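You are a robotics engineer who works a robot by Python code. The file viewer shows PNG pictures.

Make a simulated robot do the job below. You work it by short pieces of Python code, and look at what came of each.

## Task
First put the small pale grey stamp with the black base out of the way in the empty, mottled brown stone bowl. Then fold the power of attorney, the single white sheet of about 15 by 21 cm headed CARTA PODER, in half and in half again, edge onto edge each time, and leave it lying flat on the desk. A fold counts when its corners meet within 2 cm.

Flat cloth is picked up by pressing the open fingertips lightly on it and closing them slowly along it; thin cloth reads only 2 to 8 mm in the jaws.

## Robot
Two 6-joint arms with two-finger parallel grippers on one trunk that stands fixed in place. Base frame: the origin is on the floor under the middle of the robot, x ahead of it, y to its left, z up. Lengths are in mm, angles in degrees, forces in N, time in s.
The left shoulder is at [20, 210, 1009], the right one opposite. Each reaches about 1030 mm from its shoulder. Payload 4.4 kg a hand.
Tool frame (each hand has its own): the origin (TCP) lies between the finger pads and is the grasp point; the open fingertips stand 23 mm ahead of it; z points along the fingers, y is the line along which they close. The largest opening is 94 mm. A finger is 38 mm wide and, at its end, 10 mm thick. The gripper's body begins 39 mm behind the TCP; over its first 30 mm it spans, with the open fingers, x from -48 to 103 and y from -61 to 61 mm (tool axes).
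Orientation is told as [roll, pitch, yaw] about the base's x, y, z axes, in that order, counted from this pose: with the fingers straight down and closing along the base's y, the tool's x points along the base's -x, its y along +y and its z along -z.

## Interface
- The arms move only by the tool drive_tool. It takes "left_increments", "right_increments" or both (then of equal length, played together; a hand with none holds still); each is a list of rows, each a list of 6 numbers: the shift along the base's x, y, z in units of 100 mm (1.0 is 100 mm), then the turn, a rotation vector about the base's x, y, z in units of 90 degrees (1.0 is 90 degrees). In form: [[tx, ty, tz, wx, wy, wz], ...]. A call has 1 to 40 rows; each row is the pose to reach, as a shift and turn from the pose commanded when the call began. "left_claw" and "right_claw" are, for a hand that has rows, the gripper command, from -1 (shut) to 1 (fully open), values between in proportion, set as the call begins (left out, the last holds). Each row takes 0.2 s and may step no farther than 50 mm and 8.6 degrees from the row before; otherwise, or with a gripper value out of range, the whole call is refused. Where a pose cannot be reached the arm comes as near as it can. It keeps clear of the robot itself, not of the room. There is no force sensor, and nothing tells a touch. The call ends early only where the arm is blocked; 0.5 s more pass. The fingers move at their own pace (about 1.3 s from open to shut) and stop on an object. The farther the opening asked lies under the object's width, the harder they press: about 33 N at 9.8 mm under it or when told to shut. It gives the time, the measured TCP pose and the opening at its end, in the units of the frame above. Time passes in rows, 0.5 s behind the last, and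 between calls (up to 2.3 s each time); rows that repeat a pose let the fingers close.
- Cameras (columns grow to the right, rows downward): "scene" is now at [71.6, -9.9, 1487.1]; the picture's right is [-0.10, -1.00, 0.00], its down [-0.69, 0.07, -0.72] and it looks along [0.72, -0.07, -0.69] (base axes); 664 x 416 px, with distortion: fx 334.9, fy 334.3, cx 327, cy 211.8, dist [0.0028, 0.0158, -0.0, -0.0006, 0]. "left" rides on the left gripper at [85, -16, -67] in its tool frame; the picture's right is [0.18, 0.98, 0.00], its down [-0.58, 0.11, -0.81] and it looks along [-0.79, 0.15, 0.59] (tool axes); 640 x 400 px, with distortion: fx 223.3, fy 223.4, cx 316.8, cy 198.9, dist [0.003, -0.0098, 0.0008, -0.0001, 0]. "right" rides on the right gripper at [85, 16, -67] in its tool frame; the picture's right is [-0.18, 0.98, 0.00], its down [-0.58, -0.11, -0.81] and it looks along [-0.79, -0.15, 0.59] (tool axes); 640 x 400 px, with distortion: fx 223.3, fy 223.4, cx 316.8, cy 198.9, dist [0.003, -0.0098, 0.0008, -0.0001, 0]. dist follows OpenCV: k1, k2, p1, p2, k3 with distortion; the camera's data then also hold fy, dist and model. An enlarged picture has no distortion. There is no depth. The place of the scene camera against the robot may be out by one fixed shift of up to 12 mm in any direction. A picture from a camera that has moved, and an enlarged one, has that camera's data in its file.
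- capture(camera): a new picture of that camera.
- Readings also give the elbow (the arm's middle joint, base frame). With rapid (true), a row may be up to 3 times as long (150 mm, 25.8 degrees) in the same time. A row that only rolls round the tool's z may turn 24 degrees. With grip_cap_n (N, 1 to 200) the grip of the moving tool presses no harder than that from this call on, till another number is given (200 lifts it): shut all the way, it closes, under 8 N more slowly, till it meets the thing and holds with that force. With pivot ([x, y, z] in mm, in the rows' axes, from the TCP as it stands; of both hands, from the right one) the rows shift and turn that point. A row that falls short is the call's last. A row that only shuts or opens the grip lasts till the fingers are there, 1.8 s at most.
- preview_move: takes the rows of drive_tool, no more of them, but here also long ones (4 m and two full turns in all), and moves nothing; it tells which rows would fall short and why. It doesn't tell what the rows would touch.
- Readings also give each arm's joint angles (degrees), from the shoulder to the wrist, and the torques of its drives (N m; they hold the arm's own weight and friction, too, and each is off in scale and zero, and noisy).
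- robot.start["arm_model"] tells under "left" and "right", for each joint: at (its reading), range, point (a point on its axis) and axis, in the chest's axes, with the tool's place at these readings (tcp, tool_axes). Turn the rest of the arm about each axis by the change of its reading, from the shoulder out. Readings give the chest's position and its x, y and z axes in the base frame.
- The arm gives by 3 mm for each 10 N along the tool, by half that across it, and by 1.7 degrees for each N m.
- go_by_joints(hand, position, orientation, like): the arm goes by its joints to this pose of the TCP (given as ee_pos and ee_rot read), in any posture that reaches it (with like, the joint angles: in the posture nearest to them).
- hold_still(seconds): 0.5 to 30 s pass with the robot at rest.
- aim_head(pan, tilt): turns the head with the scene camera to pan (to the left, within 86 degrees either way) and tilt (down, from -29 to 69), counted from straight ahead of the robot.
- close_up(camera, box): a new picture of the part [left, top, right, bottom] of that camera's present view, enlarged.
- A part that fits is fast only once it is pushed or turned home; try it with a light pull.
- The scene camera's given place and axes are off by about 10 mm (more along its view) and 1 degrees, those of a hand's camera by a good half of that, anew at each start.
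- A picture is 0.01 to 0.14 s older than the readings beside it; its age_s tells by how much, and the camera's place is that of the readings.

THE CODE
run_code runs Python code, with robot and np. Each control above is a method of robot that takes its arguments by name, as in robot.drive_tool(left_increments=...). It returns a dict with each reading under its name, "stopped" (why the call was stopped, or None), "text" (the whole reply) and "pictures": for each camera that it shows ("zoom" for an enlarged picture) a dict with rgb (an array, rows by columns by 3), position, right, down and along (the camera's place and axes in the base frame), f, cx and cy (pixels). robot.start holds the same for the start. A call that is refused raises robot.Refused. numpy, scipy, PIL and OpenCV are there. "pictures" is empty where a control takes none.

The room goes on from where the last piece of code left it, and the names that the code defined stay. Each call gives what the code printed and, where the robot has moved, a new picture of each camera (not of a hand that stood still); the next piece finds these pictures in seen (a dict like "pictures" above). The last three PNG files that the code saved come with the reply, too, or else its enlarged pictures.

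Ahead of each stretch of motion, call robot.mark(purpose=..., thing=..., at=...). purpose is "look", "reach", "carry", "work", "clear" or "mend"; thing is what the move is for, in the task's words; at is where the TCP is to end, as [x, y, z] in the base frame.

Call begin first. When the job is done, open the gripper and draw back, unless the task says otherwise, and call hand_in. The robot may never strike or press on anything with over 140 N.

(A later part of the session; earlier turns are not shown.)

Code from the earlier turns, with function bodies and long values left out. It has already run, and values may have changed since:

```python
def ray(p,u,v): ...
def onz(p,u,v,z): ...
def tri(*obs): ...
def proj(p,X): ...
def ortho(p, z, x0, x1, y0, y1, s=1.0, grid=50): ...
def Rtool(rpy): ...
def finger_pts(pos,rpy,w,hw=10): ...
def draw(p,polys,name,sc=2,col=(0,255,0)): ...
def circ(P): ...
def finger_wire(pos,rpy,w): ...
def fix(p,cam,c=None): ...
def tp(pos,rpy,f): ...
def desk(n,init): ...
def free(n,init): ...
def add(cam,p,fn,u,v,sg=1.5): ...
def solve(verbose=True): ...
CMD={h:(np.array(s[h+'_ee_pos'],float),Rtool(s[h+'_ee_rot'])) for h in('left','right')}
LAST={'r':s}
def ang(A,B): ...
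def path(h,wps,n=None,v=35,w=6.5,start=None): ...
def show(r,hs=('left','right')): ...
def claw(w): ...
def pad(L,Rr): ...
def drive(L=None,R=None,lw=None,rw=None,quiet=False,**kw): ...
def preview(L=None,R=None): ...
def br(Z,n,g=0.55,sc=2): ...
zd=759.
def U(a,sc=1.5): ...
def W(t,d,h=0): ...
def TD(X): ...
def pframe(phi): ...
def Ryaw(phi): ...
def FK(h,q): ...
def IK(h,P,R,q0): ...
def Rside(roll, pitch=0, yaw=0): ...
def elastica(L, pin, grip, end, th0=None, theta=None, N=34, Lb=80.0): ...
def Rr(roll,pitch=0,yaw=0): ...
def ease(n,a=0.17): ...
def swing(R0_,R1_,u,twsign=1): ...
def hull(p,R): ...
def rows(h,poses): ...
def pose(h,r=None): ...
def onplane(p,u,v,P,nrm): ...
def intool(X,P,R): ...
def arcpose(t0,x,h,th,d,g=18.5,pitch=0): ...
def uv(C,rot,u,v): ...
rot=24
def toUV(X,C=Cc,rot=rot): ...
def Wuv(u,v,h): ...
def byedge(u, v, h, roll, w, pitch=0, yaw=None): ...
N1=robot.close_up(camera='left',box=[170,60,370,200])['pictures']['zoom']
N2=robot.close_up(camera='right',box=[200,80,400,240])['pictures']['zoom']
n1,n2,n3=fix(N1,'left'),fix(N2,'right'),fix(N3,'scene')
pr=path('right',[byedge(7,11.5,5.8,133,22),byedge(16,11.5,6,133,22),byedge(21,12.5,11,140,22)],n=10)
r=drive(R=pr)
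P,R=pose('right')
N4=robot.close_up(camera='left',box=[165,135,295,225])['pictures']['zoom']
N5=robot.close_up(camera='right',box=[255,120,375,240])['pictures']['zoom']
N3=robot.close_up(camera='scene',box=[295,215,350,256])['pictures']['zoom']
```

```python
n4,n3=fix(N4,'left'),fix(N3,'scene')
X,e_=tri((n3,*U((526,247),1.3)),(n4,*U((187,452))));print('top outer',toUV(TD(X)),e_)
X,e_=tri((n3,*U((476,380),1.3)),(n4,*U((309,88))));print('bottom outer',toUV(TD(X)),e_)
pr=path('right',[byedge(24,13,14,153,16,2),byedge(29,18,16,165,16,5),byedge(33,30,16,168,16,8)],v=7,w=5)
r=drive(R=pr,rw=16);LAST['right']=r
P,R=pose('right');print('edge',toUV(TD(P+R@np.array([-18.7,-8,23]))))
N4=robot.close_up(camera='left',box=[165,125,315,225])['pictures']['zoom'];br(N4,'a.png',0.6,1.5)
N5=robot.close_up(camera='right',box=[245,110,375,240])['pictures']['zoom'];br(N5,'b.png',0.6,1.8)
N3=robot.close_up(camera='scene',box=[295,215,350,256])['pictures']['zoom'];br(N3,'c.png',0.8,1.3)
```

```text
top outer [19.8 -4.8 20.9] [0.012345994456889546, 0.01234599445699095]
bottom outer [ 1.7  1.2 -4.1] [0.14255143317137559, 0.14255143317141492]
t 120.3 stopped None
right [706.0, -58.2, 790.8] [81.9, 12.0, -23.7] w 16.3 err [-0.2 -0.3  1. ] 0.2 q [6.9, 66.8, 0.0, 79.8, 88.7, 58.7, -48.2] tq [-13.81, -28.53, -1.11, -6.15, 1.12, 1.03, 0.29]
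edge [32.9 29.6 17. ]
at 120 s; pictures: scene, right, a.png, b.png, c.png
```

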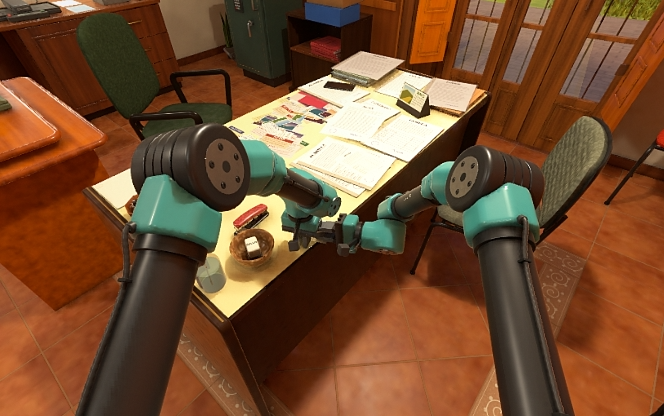

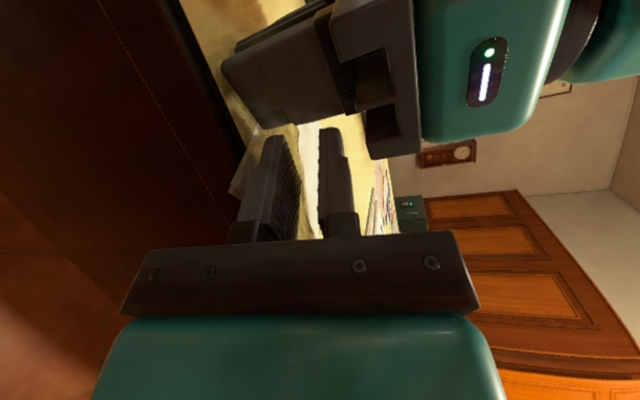

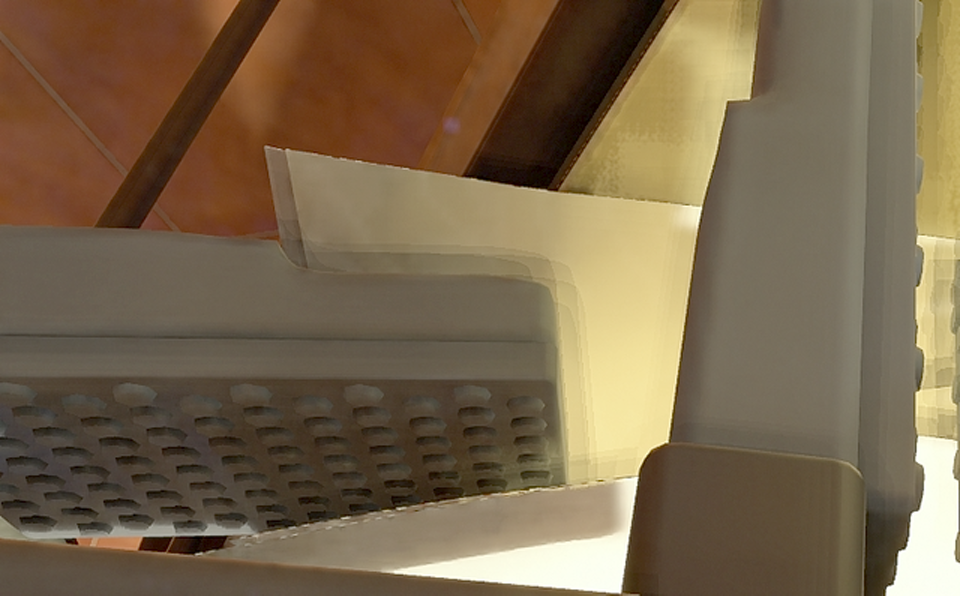

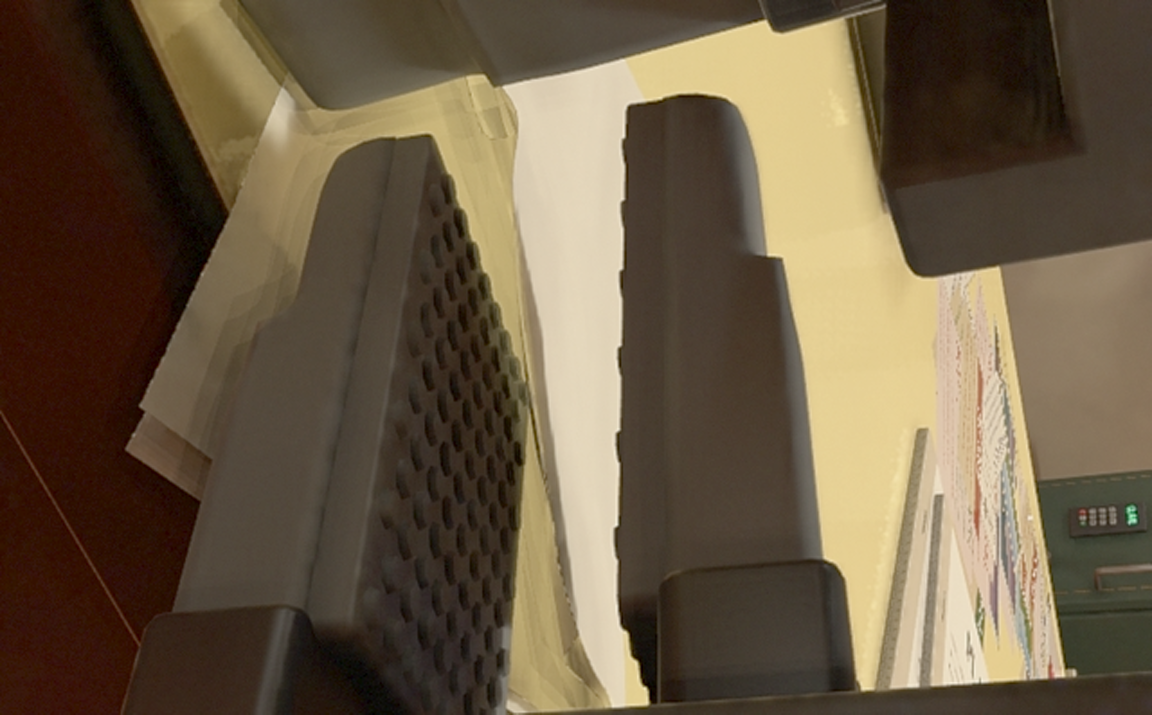

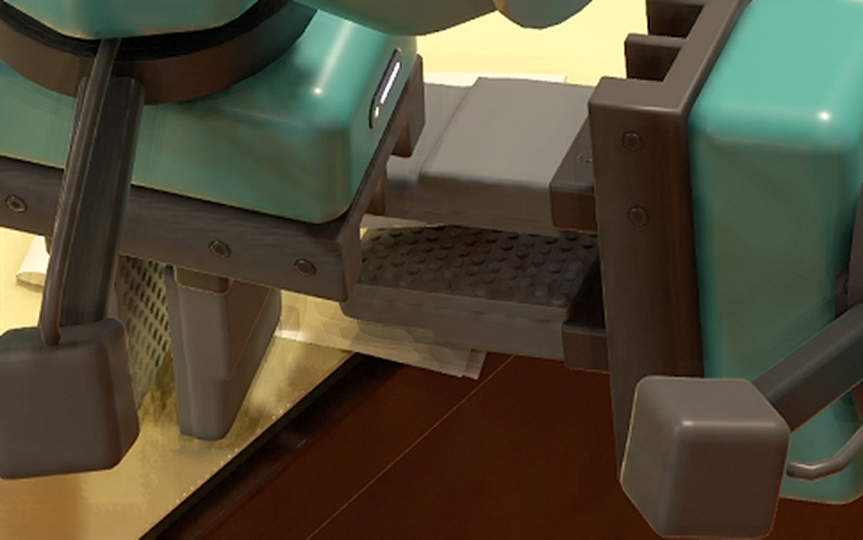

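```python
n4,n5=fix(N4,'left'),fix(N5,'right')
def curve_tri(pa,A,pb,B,hs=np.arange(-8,45,.25)):
    B=np.array(B,float);Bd=np.concatenate([B[i]+np.outer(np.linspace(0,1,40),B[i+1]-B[i]) for i in range(len(B)-1)])
    out=[]
    for a in A:
        best=min(((np.min(np.linalg.norm(Bd-proj(pb,onz(pa,*a,zd+h_)),axis=1)),h_) for h_ in hs))
        out.append((toUV(TD(onz(pa,*a,zd+best[1]))),round(best[0],1)))
    return out
Bc=[U(a,1.8) for a in[(516,120),(514,190),(524,270),(538,380),(553,500),(570,600),(582,650)]]
print(curve_tri(n4,[U(a) for a in[(200,553),(300,528),(400,508),(500,492),(630,478)]],n5,Bc))
print('bottom',toUV(TD(tri((n4,*U((264,147))),(n5,*U((124,449),1.8)))[0])),toUV(TD(tri((n4,*U((285,150))),(n5,*U((139,407),1.8)))[0])))
```

```text
[(array([15.8,  2.9, 31.5]), np.float64(0.6)), (array([11.7, 11.4, 30.5]), np.float64(0.1)), (array([ 9.3, 19.4, 29. ]), np.float64(0.2)), (array([ 8.8, 27.2, 26.8]), np.float64(0.5)), (array([10.2, 37.7, 23. ]), np.float64(0.3))]
bottom [-1.1  2.2 -1.2] [-3.1  4.9  0.9]
at 120 s; pictures: none, as the robot has not moved
```

```python
r=drive(R=path('right',[byedge(33,30,19,166,1.6,8)],n=3),rw=0)
r=drive(R=[CMD['right']],rw=0,quiet=True) if r['right_grip_width']>2.5 else r
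LAST['right']=r
P,R=pose('right');print('edge',toUV(TD(P+R@np.array([-18.7,0,23]))))
N4=robot.close_up(camera='left',box=[165,125,315,225])['pictures']['zoom'];br(N4,'a.png',0.6,1.5)
N5=robot.close_up(camera='right',box=[225,90,375,240])['pictures']['zoom'];br(N5,'b.png',0.6,1.8)
N3=robot.close_up(camera='scene',box=[295,215,350,256])['pictures']['zoom'];br(N3,'c.png',0.8,1.3)
```

```text
t 121.3 stopped None
right [703.9, -59.0, 786.7] [81.8, 14.1, -23.8] w 1.8 err [-0.8 -0.8  0.3] 0.3 q [7.1, 67.0, 0.0, 79.9, 88.4, 58.7, -46.4] tq [-12.56, -28.77, -2.11, -6.08, 1.16, 1.04, 0.31]
edge [32.7 29.1 20. ]
at 121 s; pictures: scene, right, a.png, b.png, c.png
```

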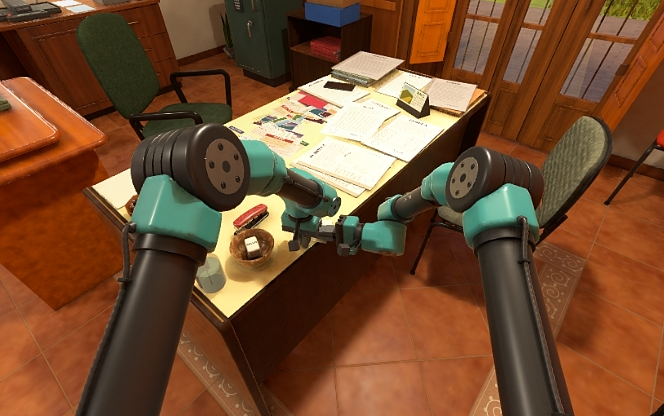

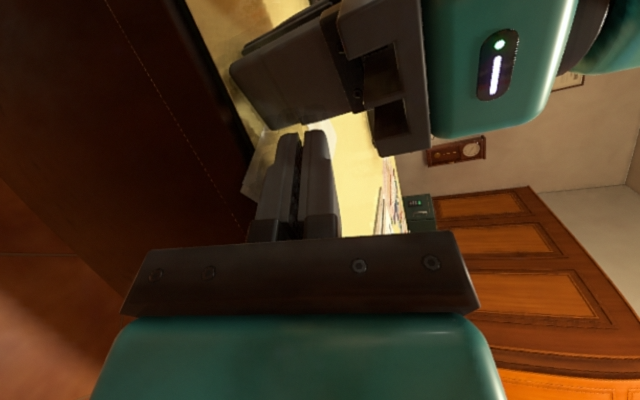

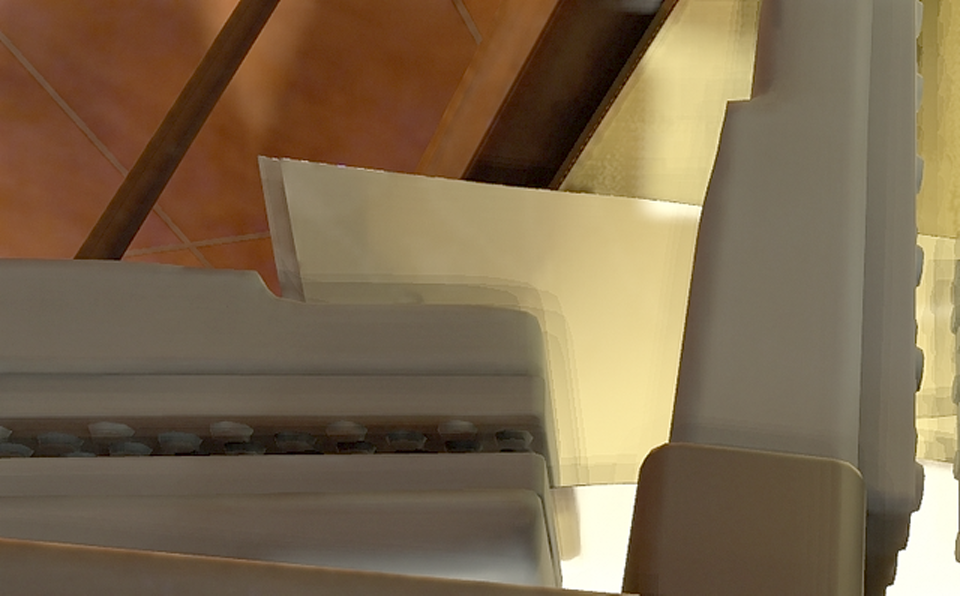

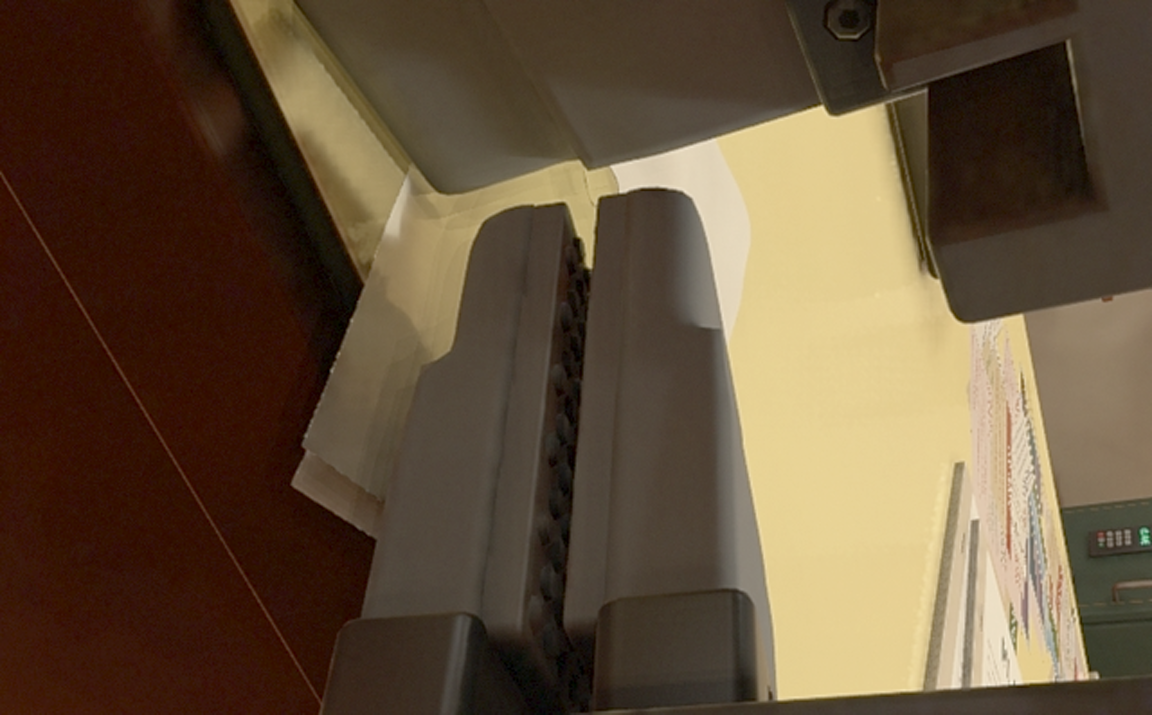

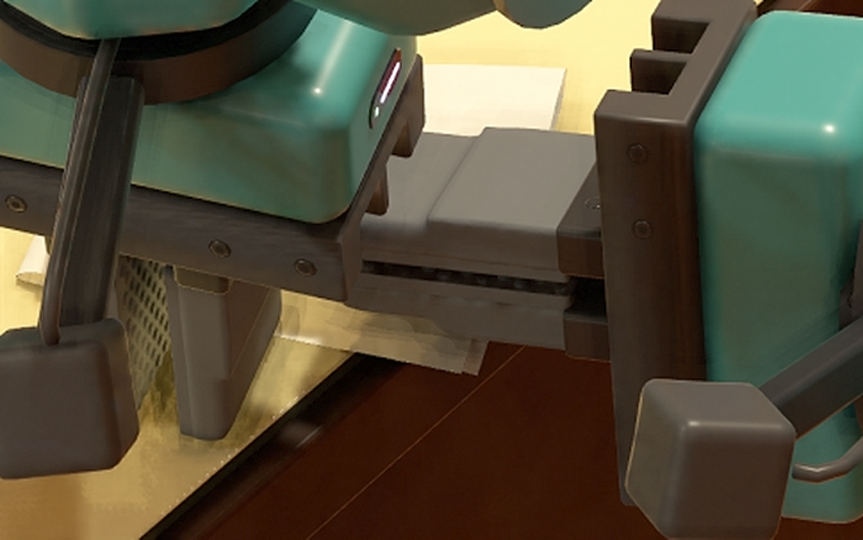

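```python
n4,n5,n3=fix(N4,'left'),fix(N5,'right'),fix(N3,'scene')
for a in[(553,487),(600,485),(632,483)]:
    X=onplane(n4,*U(a),P,R[:,1]);print('top edge',intool(X,P,R),toUV(TD(X)))
print('lower pad leading tip corner',intool(onplane(n4,*U((541,416)),P-R[:,1]*1.5,R[:,1]),P,R),'upper',intool(onplane(n4,*U((541,454)),P+R[:,1]*1.5,R[:,1]),P,R))
print('bottom',toUV(TD(tri((n4,*U((258,155))),(n5,*U((290,484),1.8)),(n3,*U((477,374),1.3)))[0])),toUV(TD(tri((n4,*U((280,158))),(n5,*U((303,447),1.8)))[0])))
for h_ in(8,12,16): print('near edge',h_,[toUV(TD(onz(n3,*U(a,1.3),zd+h_))) for a in[(565,69),(556,126)]])
```

```text
top edge [ 5.9  0.  24.6] [ 8.8 31.5 25.7]
top edge [ 6.3  0.  28.6] [ 8.4 35.4 25.3]
top edge [ 6.8 -0.  31.3] [ 8.  38.1 25. ]
lower pad leading tip corner [18.7 -1.5 24.2] upper [18.2  1.5 24.2]
bottom [-0.7  1.6  0.3] [-3.2  5.1  2.5]
near edge 8 [array([85.9,  5.2,  8. ]), array([68.1,  2.3,  8. ])]
near edge 12 [array([82. ,  4.1, 12. ]), array([64.4,  1.2, 12. ])]
near edge 16 [array([78.2,  3. , 16. ]), array([60.6,  0.1, 16. ])]
at 121 s; pictures: none, as the robot has not moved
```

```python
def bypt(u,v,h,roll,pitch,yaw,pt=(5.8,0,24.6)):
    R=Rr(roll,pitch,yaw);return (Wuv(u,v,h)-R@np.array(pt),R)
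print(toUV(TD(CMD['right'][0]+CMD['right'][1]@np.array([5.8,0,24.6]))))
robot.mark(purpose='mend',thing='the skewed second fold: pull the top layers edge onto edge',at=[float(x) for x in bypt(1.5,36.5,11.5,178,8,19)[0]])
pr=path('right',[bypt(3,36,20,175,8,20),bypt(1.5,36.8,11.3,178,8,19)],n=9)
r=drive(R=pr);LAST['right']=r
P,R=pose('right');print('edge pt',toUV(TD(P+R@np.array([5.8,0,24.6]))))
N4=robot.close_up(camera='left',box=[165,115,405,235])['pictures']['zoom'];br(N4,'a.png',0.6,1.5)
N5=robot.close_up(camera='right',box=[225,90,375,240])['pictures']['zoom'];br(N5,'b.png',0.6,1.5)
N3=robot.close_up(camera='scene',box=[290,210,350,256])['pictures']['zoom'];br(N3,'c.png',0.8,1.3)
```

```text
[ 9.4 32.5 25.4]
t 123.5 stopped None
right [698.9, -51.7, 776.3] [82.3, 1.7, -27.3] w 1.8 err [ 1.9 -0.9  2.8] 0.4 q [7.5, 67.5, 0.0, 83.3, 96.4, 57.2, -65.8] tq [-11.74, -22.93, -1.51, -3.18, -0.03, 0.16, 0.57]
edge pt [ 3.7 36.7 14.2]
at 124 s; pictures: scene, right, a.png, b.png, c.png
```

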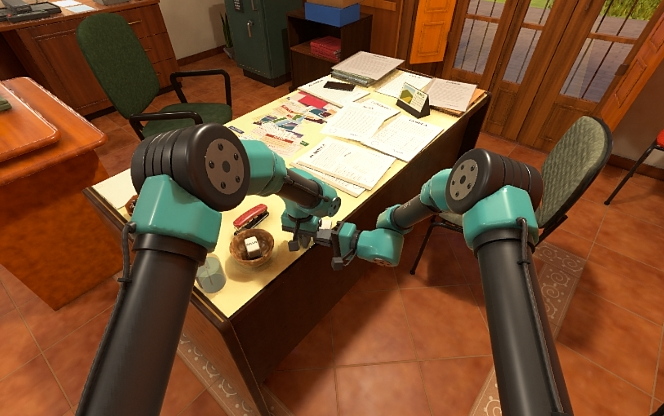

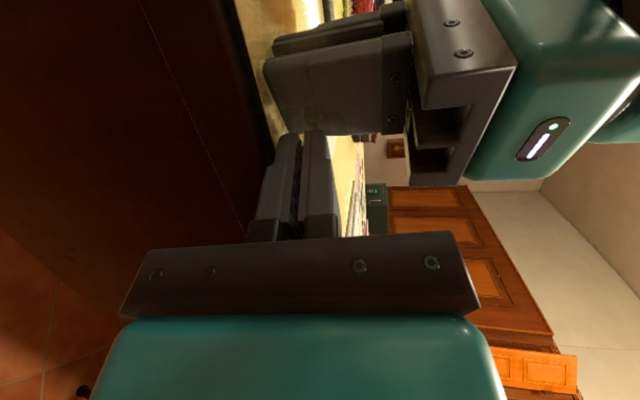

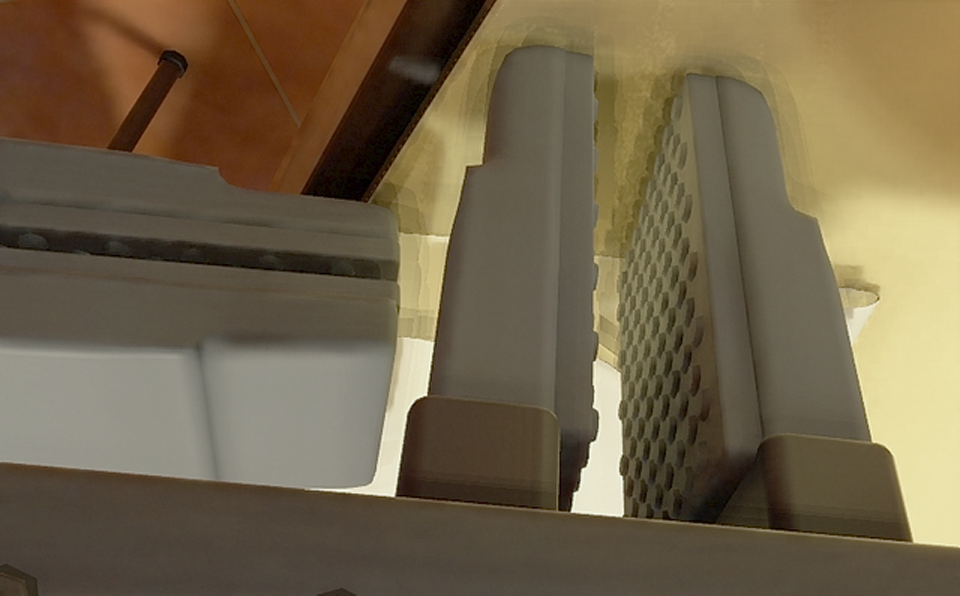

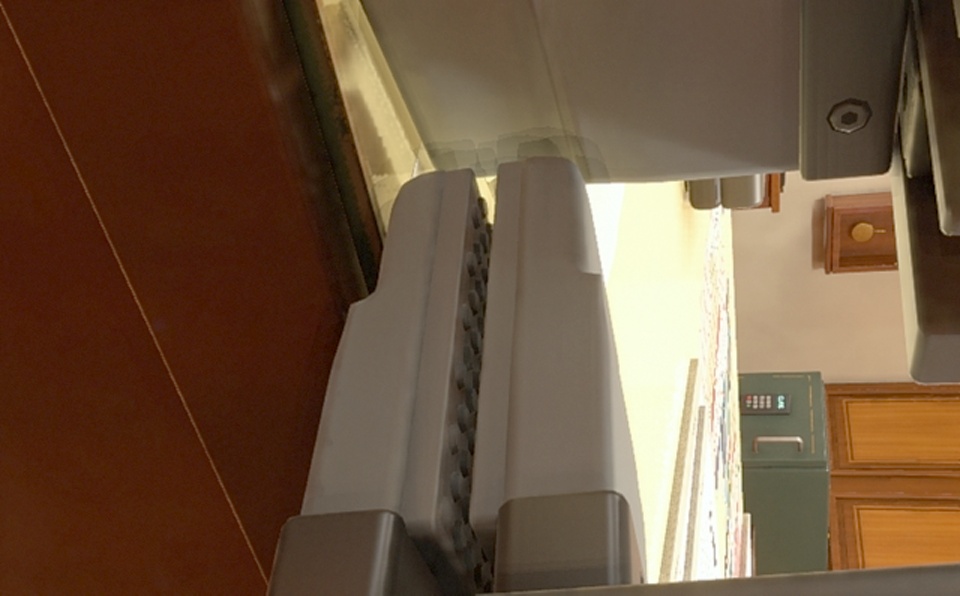

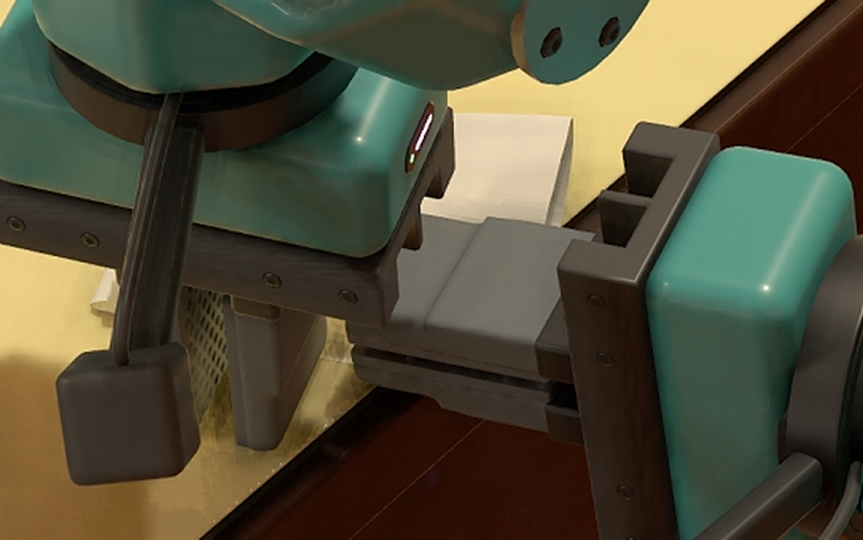

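```python
robot.mark(purpose='mend',thing='the skewed second fold: crease it anew',at=[float(x) for x in Wuv(80,55,25)])
r=drive(L=path('left',[(Wuv(-19,61,33),Ryaw(66)),(Wuv(-21,63,52),Ryaw(67)),(Wuv(5,63,66),Ryaw(68)),(Wuv(40,62,58),Ryaw(69))],v=18));LAST['left']=r
N4=robot.close_up(camera='left',box=[130,0,500,230])['pictures']['zoom'];br(N4,'a.png',0.8,1.5)
N5=robot.close_up(camera='right',box=[245,60,395,200])['pictures']['zoom'];br(N5,'b.png',0.8,1.5)
N3=robot.close_up(camera='scene',box=[290,210,350,256])['pictures']['zoom'];br(N3,'c.png',0.8,1.3)
```

```text
t 125.6 stopped None
left [747.1, -15.5, 818.0] [-0.2, 0.1, -25.2] w 9.3 err [-0.9  1.9  1. ] 0.4 q [-20.8, 68.6, 0.0, 68.2, -23.3, 53.0, 11.3] tq [-15.87, -40.35, -1.29, -11.67, -0.77, -0.23, -0.05]
at 126 s; pictures: scene, left, a.png, b.png, c.png
```

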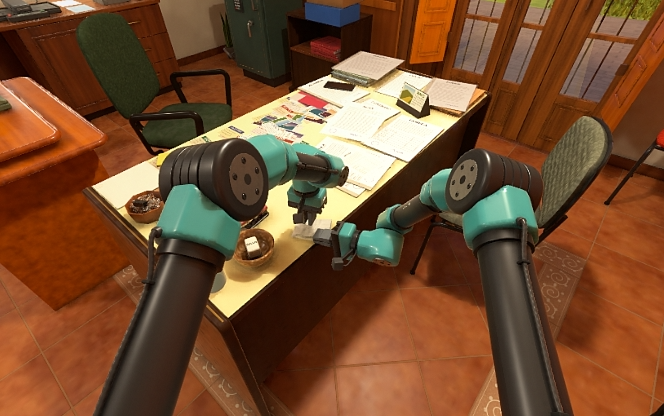

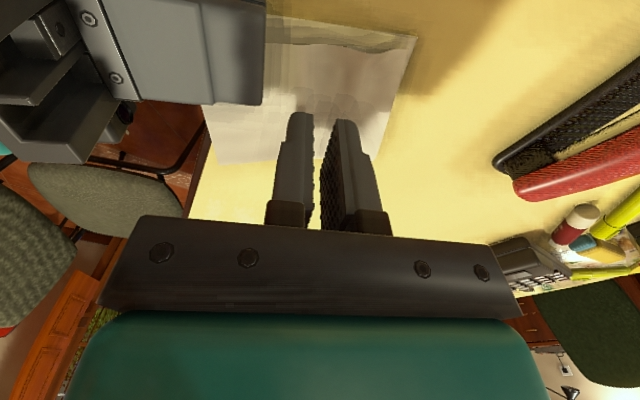

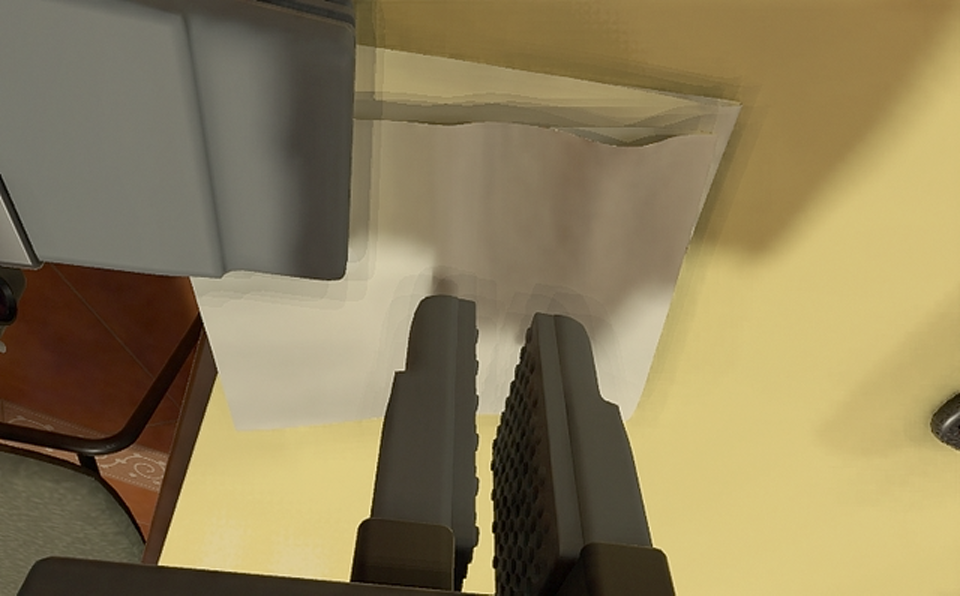

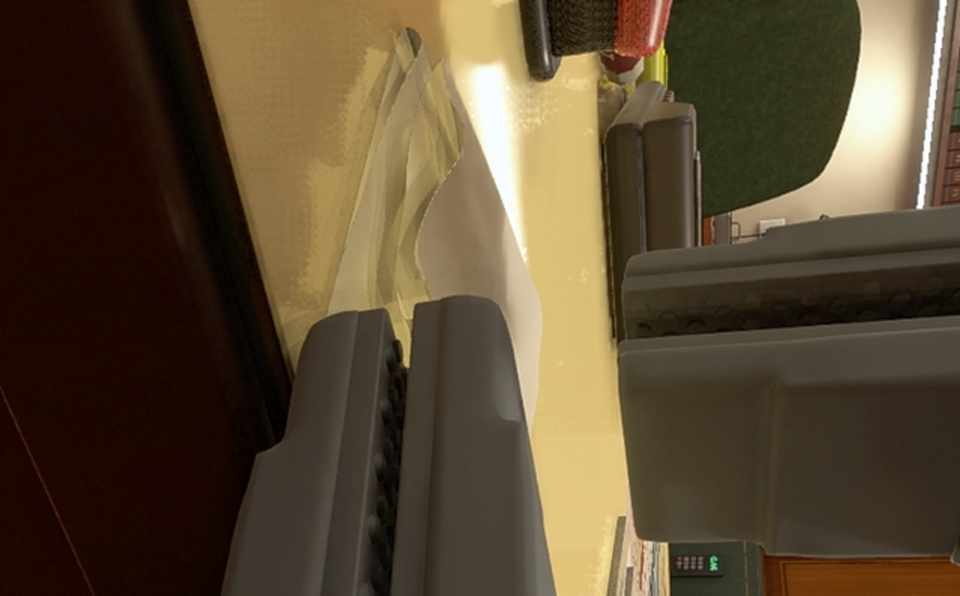

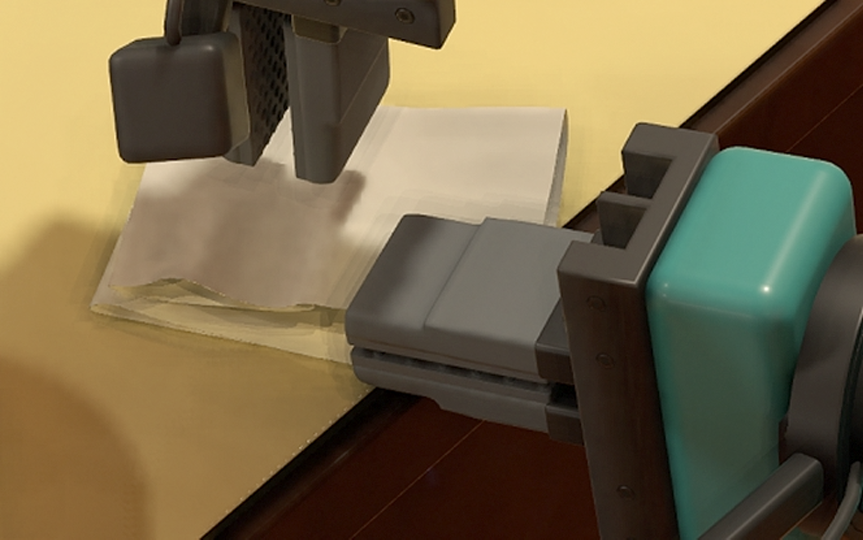

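```python
n4,n5,n3=fix(N4,'left'),fix(N5,'right'),fix(N3,'scene')
def t3(a=None,b=None,c=None):
    o=[]
    if a: o.append((n4,*U(a)))
    if b: o.append((n5,*U(b)))
    if c: o.append((n3,*U(c,1.3)))
    X,e_=tri(*o);return toUV(TD(X)),np.round(e_,1)
print('bottom far',t3((741,104),(407,29),(91,306)))
print('top far',t3((716,133),(445,60),(108,286)))
print('fold near',t3((237,431),None,(566,110)))
for h_ in(4,10,16): print(h_,'fold',[toUV(TD(onz(n4,*U(a),zd+h_))) for a in[(237,431),(380,417),(490,414),(630,418)]],toUV(TD(onz(n3,*U((566,110),1.3),zd+h_))))
print('bottom edge',[toUV(TD(onz(n4,*U(a),zd+2))) for a in[(360,46),(500,66),(650,92)]])
```

```text
bottom far (array([ -3.7, 103.7,   1.7]), array([0.5, 1.1, 0.9]))
top far (array([-0.5, 99.4,  7.5]), array([0.9, 0.8, 0.7]))
fold near (array([73.5,  5.4, 23.1]), array([0.2, 0.2]))
4 fold [array([93.8, -3.3,  4. ]), array([82.1, 38.3,  4. ]), array([76.4, 69.3,  4. ]), array([ 72.2, 109.3,   4. ])] [92.1 10.7  4. ]
10 fold [array([87.4, -0.6, 10. ]), array([76.2, 39. , 10. ]), array([70.8, 68.4, 10. ]), array([ 66.8, 106.4,  10. ])] [86.3  9.1 10. ]
16 fold [array([80.9,  2.2, 16. ]), array([70.4, 39.6, 16. ]), array([65.3, 67.5, 16. ]), array([ 61.4, 103.5,  16. ])] [80.5  7.4 16. ]
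bottom edge [array([-2. , 34.9,  2. ]), array([-2.7, 58.9,  2. ]), array([-2.9, 86.1,  2. ])]
at 126 s; pictures: none, as the robot has not moved
```

```python
r=drive(L=path('left',[(Wuv(39,59,40),Ryaw(68)),(Wuv(43,59,32),Ryaw(68)),(Wuv(64,58,30),Ryaw(68)),(Wuv(71,58,28),Ryaw(68)),(Wuv(72,58,19),Ryaw(68))],v=7));LAST['left']=r;print(toUV(TD(r['left_ee_pos'])))
N4=robot.close_up(camera='left',box=[130,0,500,230])['pictures']['zoom'];br(N4,'a.png',0.8,1.5)
N5=robot.close_up(camera='right',box=[245,60,395,200])['pictures']['zoom'];br(N5,'b.png',0.8,1.2)
N3=robot.close_up(camera='scene',box=[290,210,350,256])['pictures']['zoom'];br(N3,'c.png',0.8,1.3)
```

```text
t 128.4 stopped None
left [776.0, -31.9, 784.1] [-0.4, 0.2, -24.3] w 9.4 err [-0.2  1.1  6.1] 0.6 q [-20.3, 76.0, 0.0, 56.6, -22.1, 57.0, 9.8] tq [-12.88, -33.0, -0.98, -10.92, -0.76, -1.45, 0.06]
[71.4 59.  25.1]
at 128 s; pictures: scene, left, a.png, b.png, c.png
```

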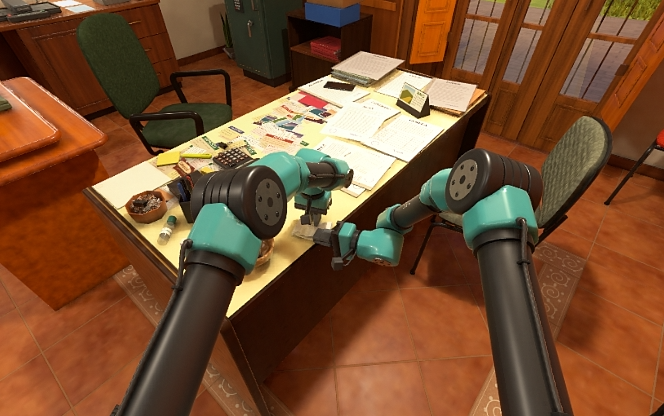

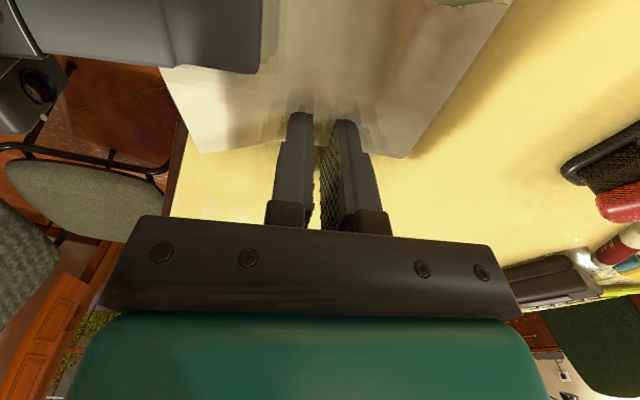

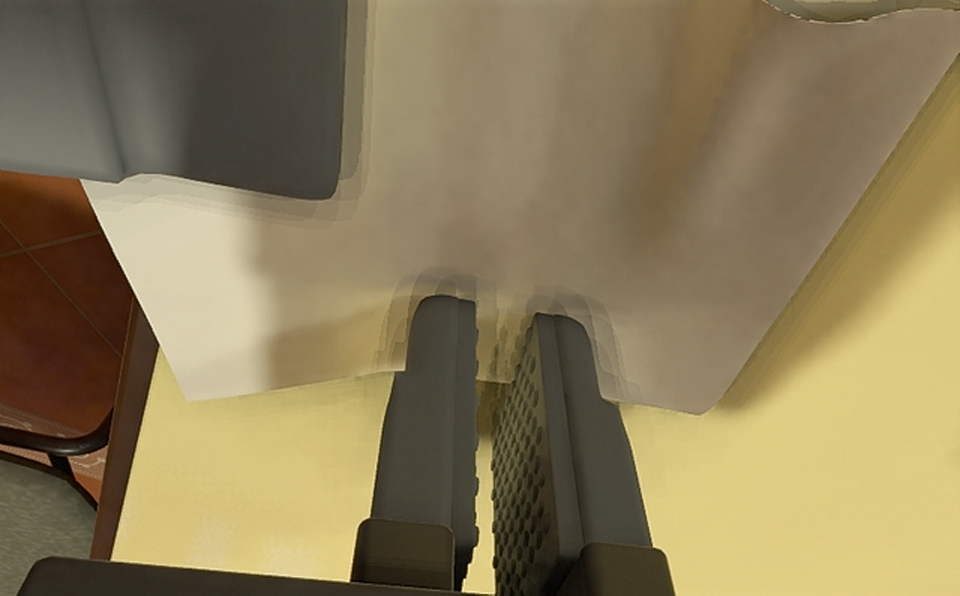

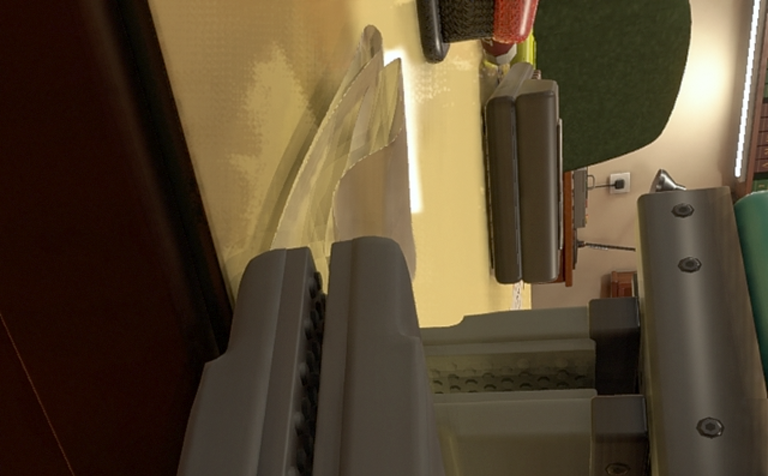

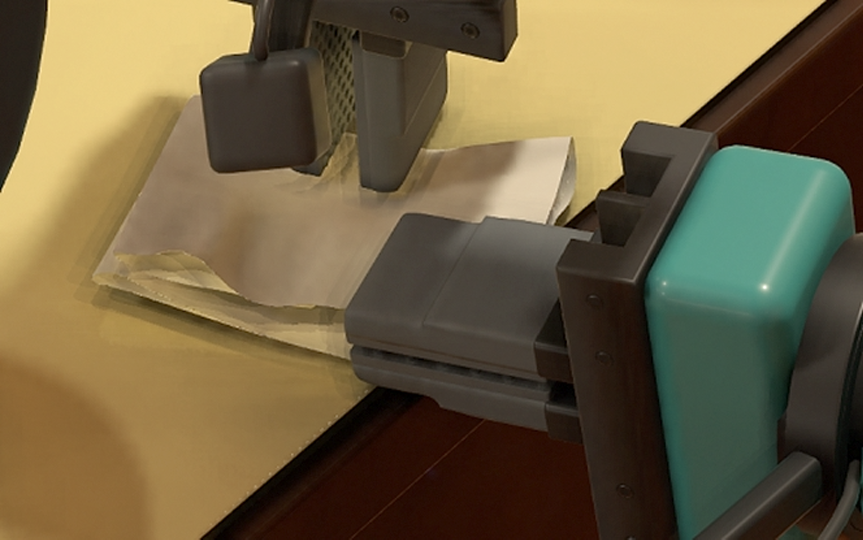

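```python
r=drive(L=path('left',[(Wuv(72,57,44),Ryaw(68))],n=3),quiet=True)
r=drive(L=path('left',[(Wuv(75,48,46),Ryaw(68)),(Wuv(77,45,36),Ryaw(68)),(Wuv(78,45,19),Ryaw(68))],n=10),lw=24);LAST['left']=r;print(toUV(TD(r['left_ee_pos'])))
N4=robot.close_up(camera='left',box=[130,0,500,230])['pictures']['zoom'];br(N4,'a.png',0.8,1.2)
N5=robot.close_up(camera='right',box=[245,60,395,200])['pictures']['zoom'];br(N5,'b.png',0.8,1.2)
N3=robot.close_up(camera='scene',box=[290,210,350,256])['pictures']['zoom'];br(N3,'c.png',0.8,1.3)
```

```text
t 131.6 stopped None
left [776.5, -45.6, 784.6] [-0.4, 0.2, -24.2] w 24.2 err [-0.4  1.7  6.6] 0.5 q [-21.2, 77.1, 0.0, 54.4, -21.5, 58.1, 9.9] tq [-11.93, -34.13, -1.35, -10.3, -0.85, -1.43, 0.12]
[77.  46.4 25.6]
at 132 s; pictures: scene, left, a.png, b.png, c.png
```

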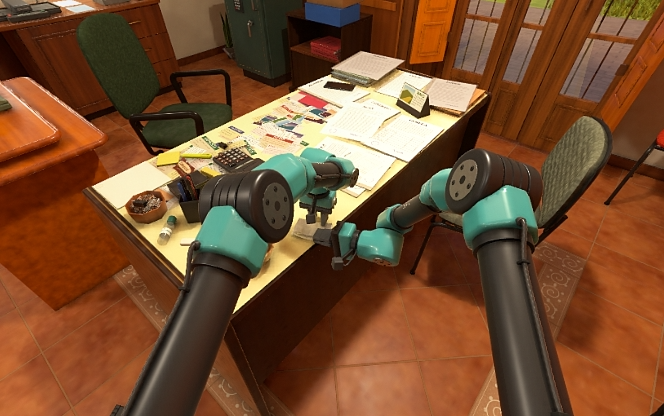

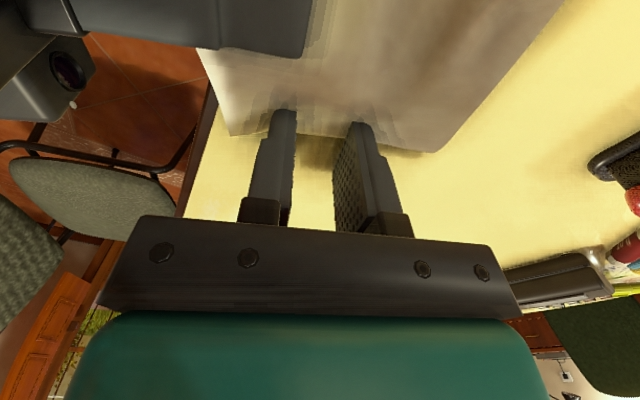

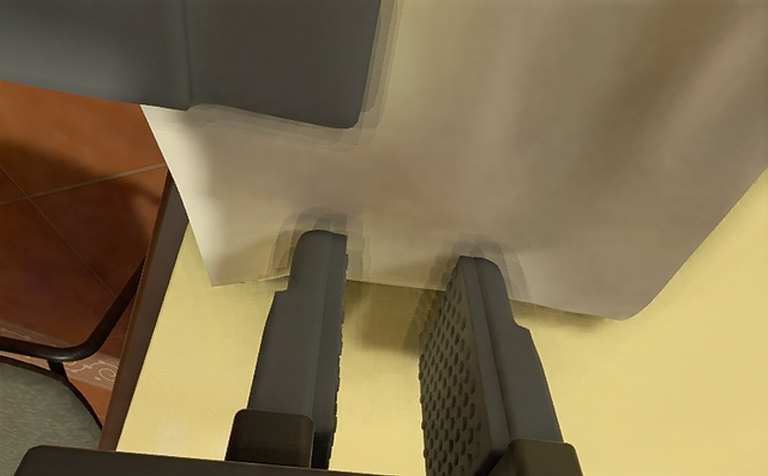

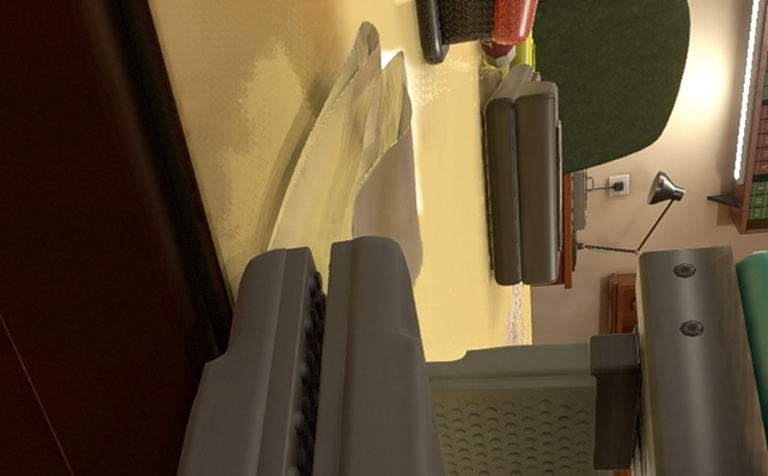

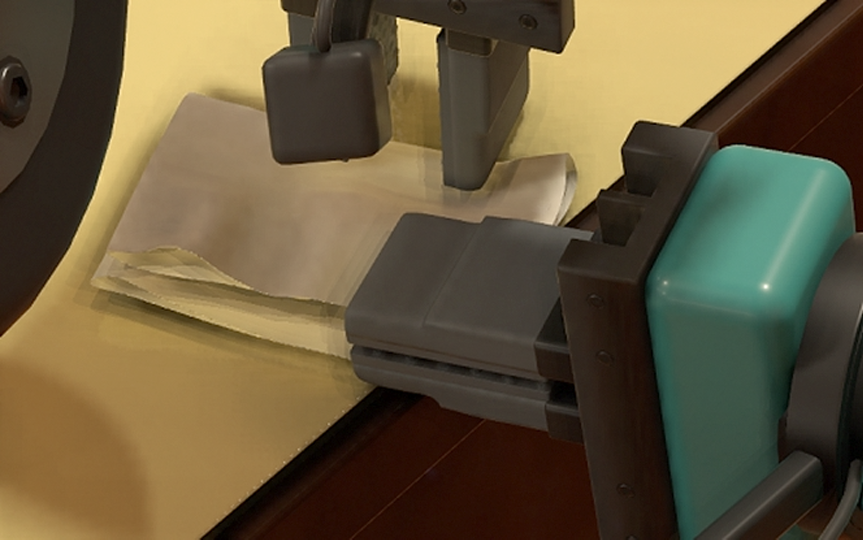

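```python
r=drive(L=path('left',[(Wuv(78,45,43),Ryaw(68))],n=3),quiet=True)
r=drive(L=path('left',[(Wuv(78,45,44),Ryaw(68)),(Wuv(78,45,36),Ryaw(68)),(Wuv(78,45,17.5),Ryaw(68))],n=10),lw=62);LAST['left']=r;print(toUV(TD(r['left_ee_pos'])))
N4=robot.close_up(camera='left',box=[130,0,500,230])['pictures']['zoom'];br(N4,'a.png',0.8,1.2)
N5=robot.close_up(camera='right',box=[245,60,395,200])['pictures']['zoom'];br(N5,'b.png',0.8,1.2)
N3=robot.close_up(camera='scene',box=[290,210,350,256])['pictures']['zoom'];br(N3,'c.png',0.8,1.3)
```

```text
t 134.6 stopped None
left [777.0, -46.8, 784.1] [-0.1, 0.2, -24.4] w 62.1 err [0.1 0.5 7.6] 0.5 q [-21.3, 77.2, 0.0, 54.5, -22.0, 58.0, 10.3] tq [-12.25, -32.11, -1.45, -9.02, -0.27, -1.21, 0.08]
[77.9 45.5 25.1]
at 135 s; pictures: scene, left, a.png, b.png, c.png
```

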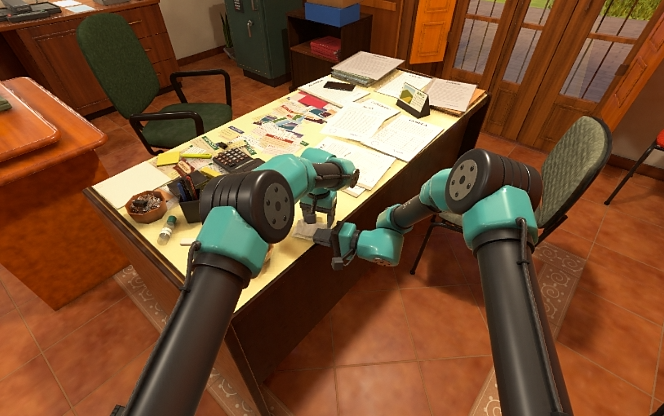

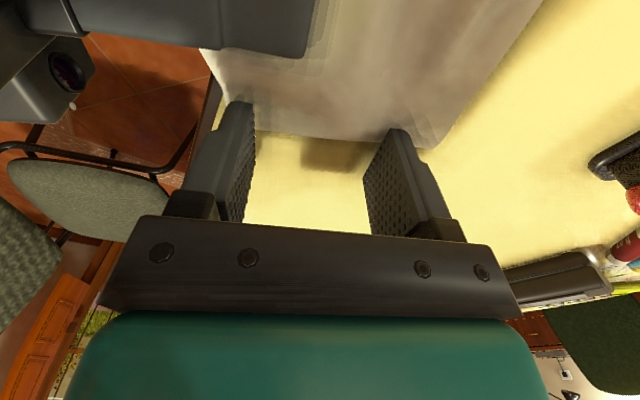

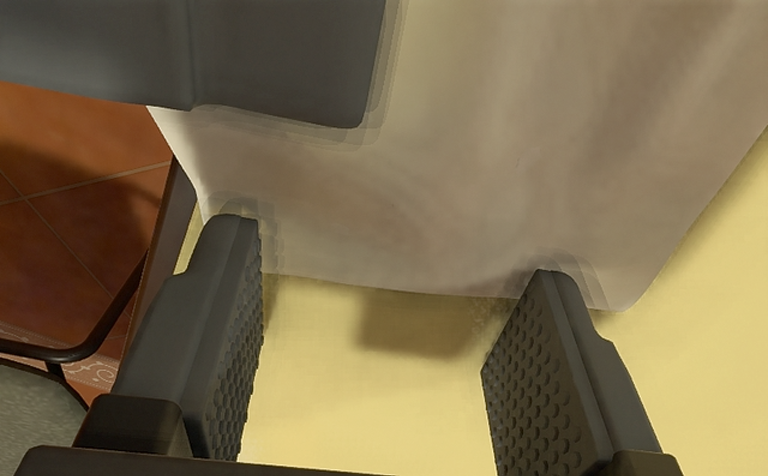

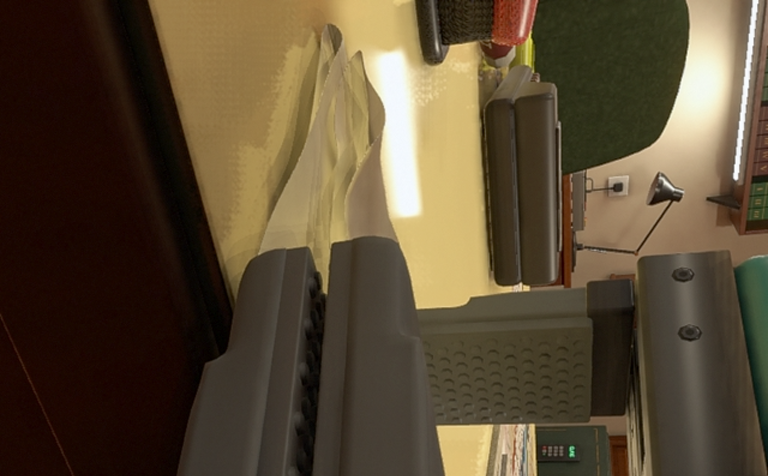

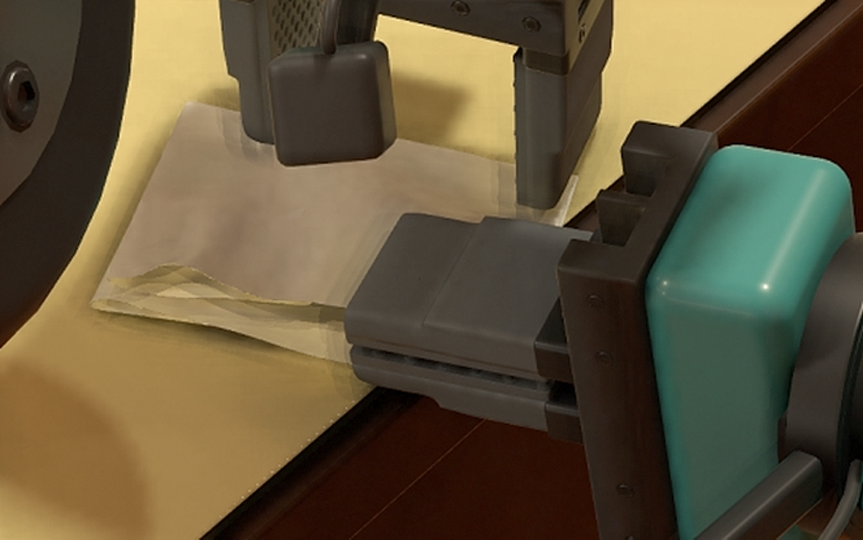

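```python
robot.mark(purpose='clear',thing='the top layers of the power of attorney',at=[float(x) for x in W(165,-88,22)])
r=drive(R=path('right',[bypt(2.5,36.5,17.5,177,8,19)],n=2),L=path('left',[(Wuv(78,45,21.5),Ryaw(68))],n=2),quiet=True)
r=drive(R=[CMD['right']],rw=9,quiet=True)
r=drive(R=path('right',[bypt(-6,5,18,177,5,17),bypt(-14,-20,19,179,2,10),(W(170,-88,22),Rr(180))],v=14));LAST['right']=LAST['left']=r
N4=robot.close_up(camera='left',box=[130,0,500,230])['pictures']['zoom'];br(N4,'a.png',0.8,1.2)
N5=robot.close_up(camera='right',box=[220,0,380,160])['pictures']['zoom'];br(N5,'b.png',0.8,1.5)
N3=robot.close_up(camera='scene',box=[290,210,350,256])['pictures']['zoom'];br(N3,'c.png',0.8,1.3)
```

```text
t 138.4 stopped None
right [637.3, -101.3, 780.9] [89.8, 0.1, -46.0] w 9.5 err [-1.1 -1.2 -0.1] 0.2 q [14.6, 65.3, 0.0, 102.7, 119.9, 69.8, -93.9] tq [-10.04, -24.74, -2.62, -2.55, 0.1, 1.24, 0.29]
at 138 s; pictures: scene, right, a.png, b.png, c.png
```

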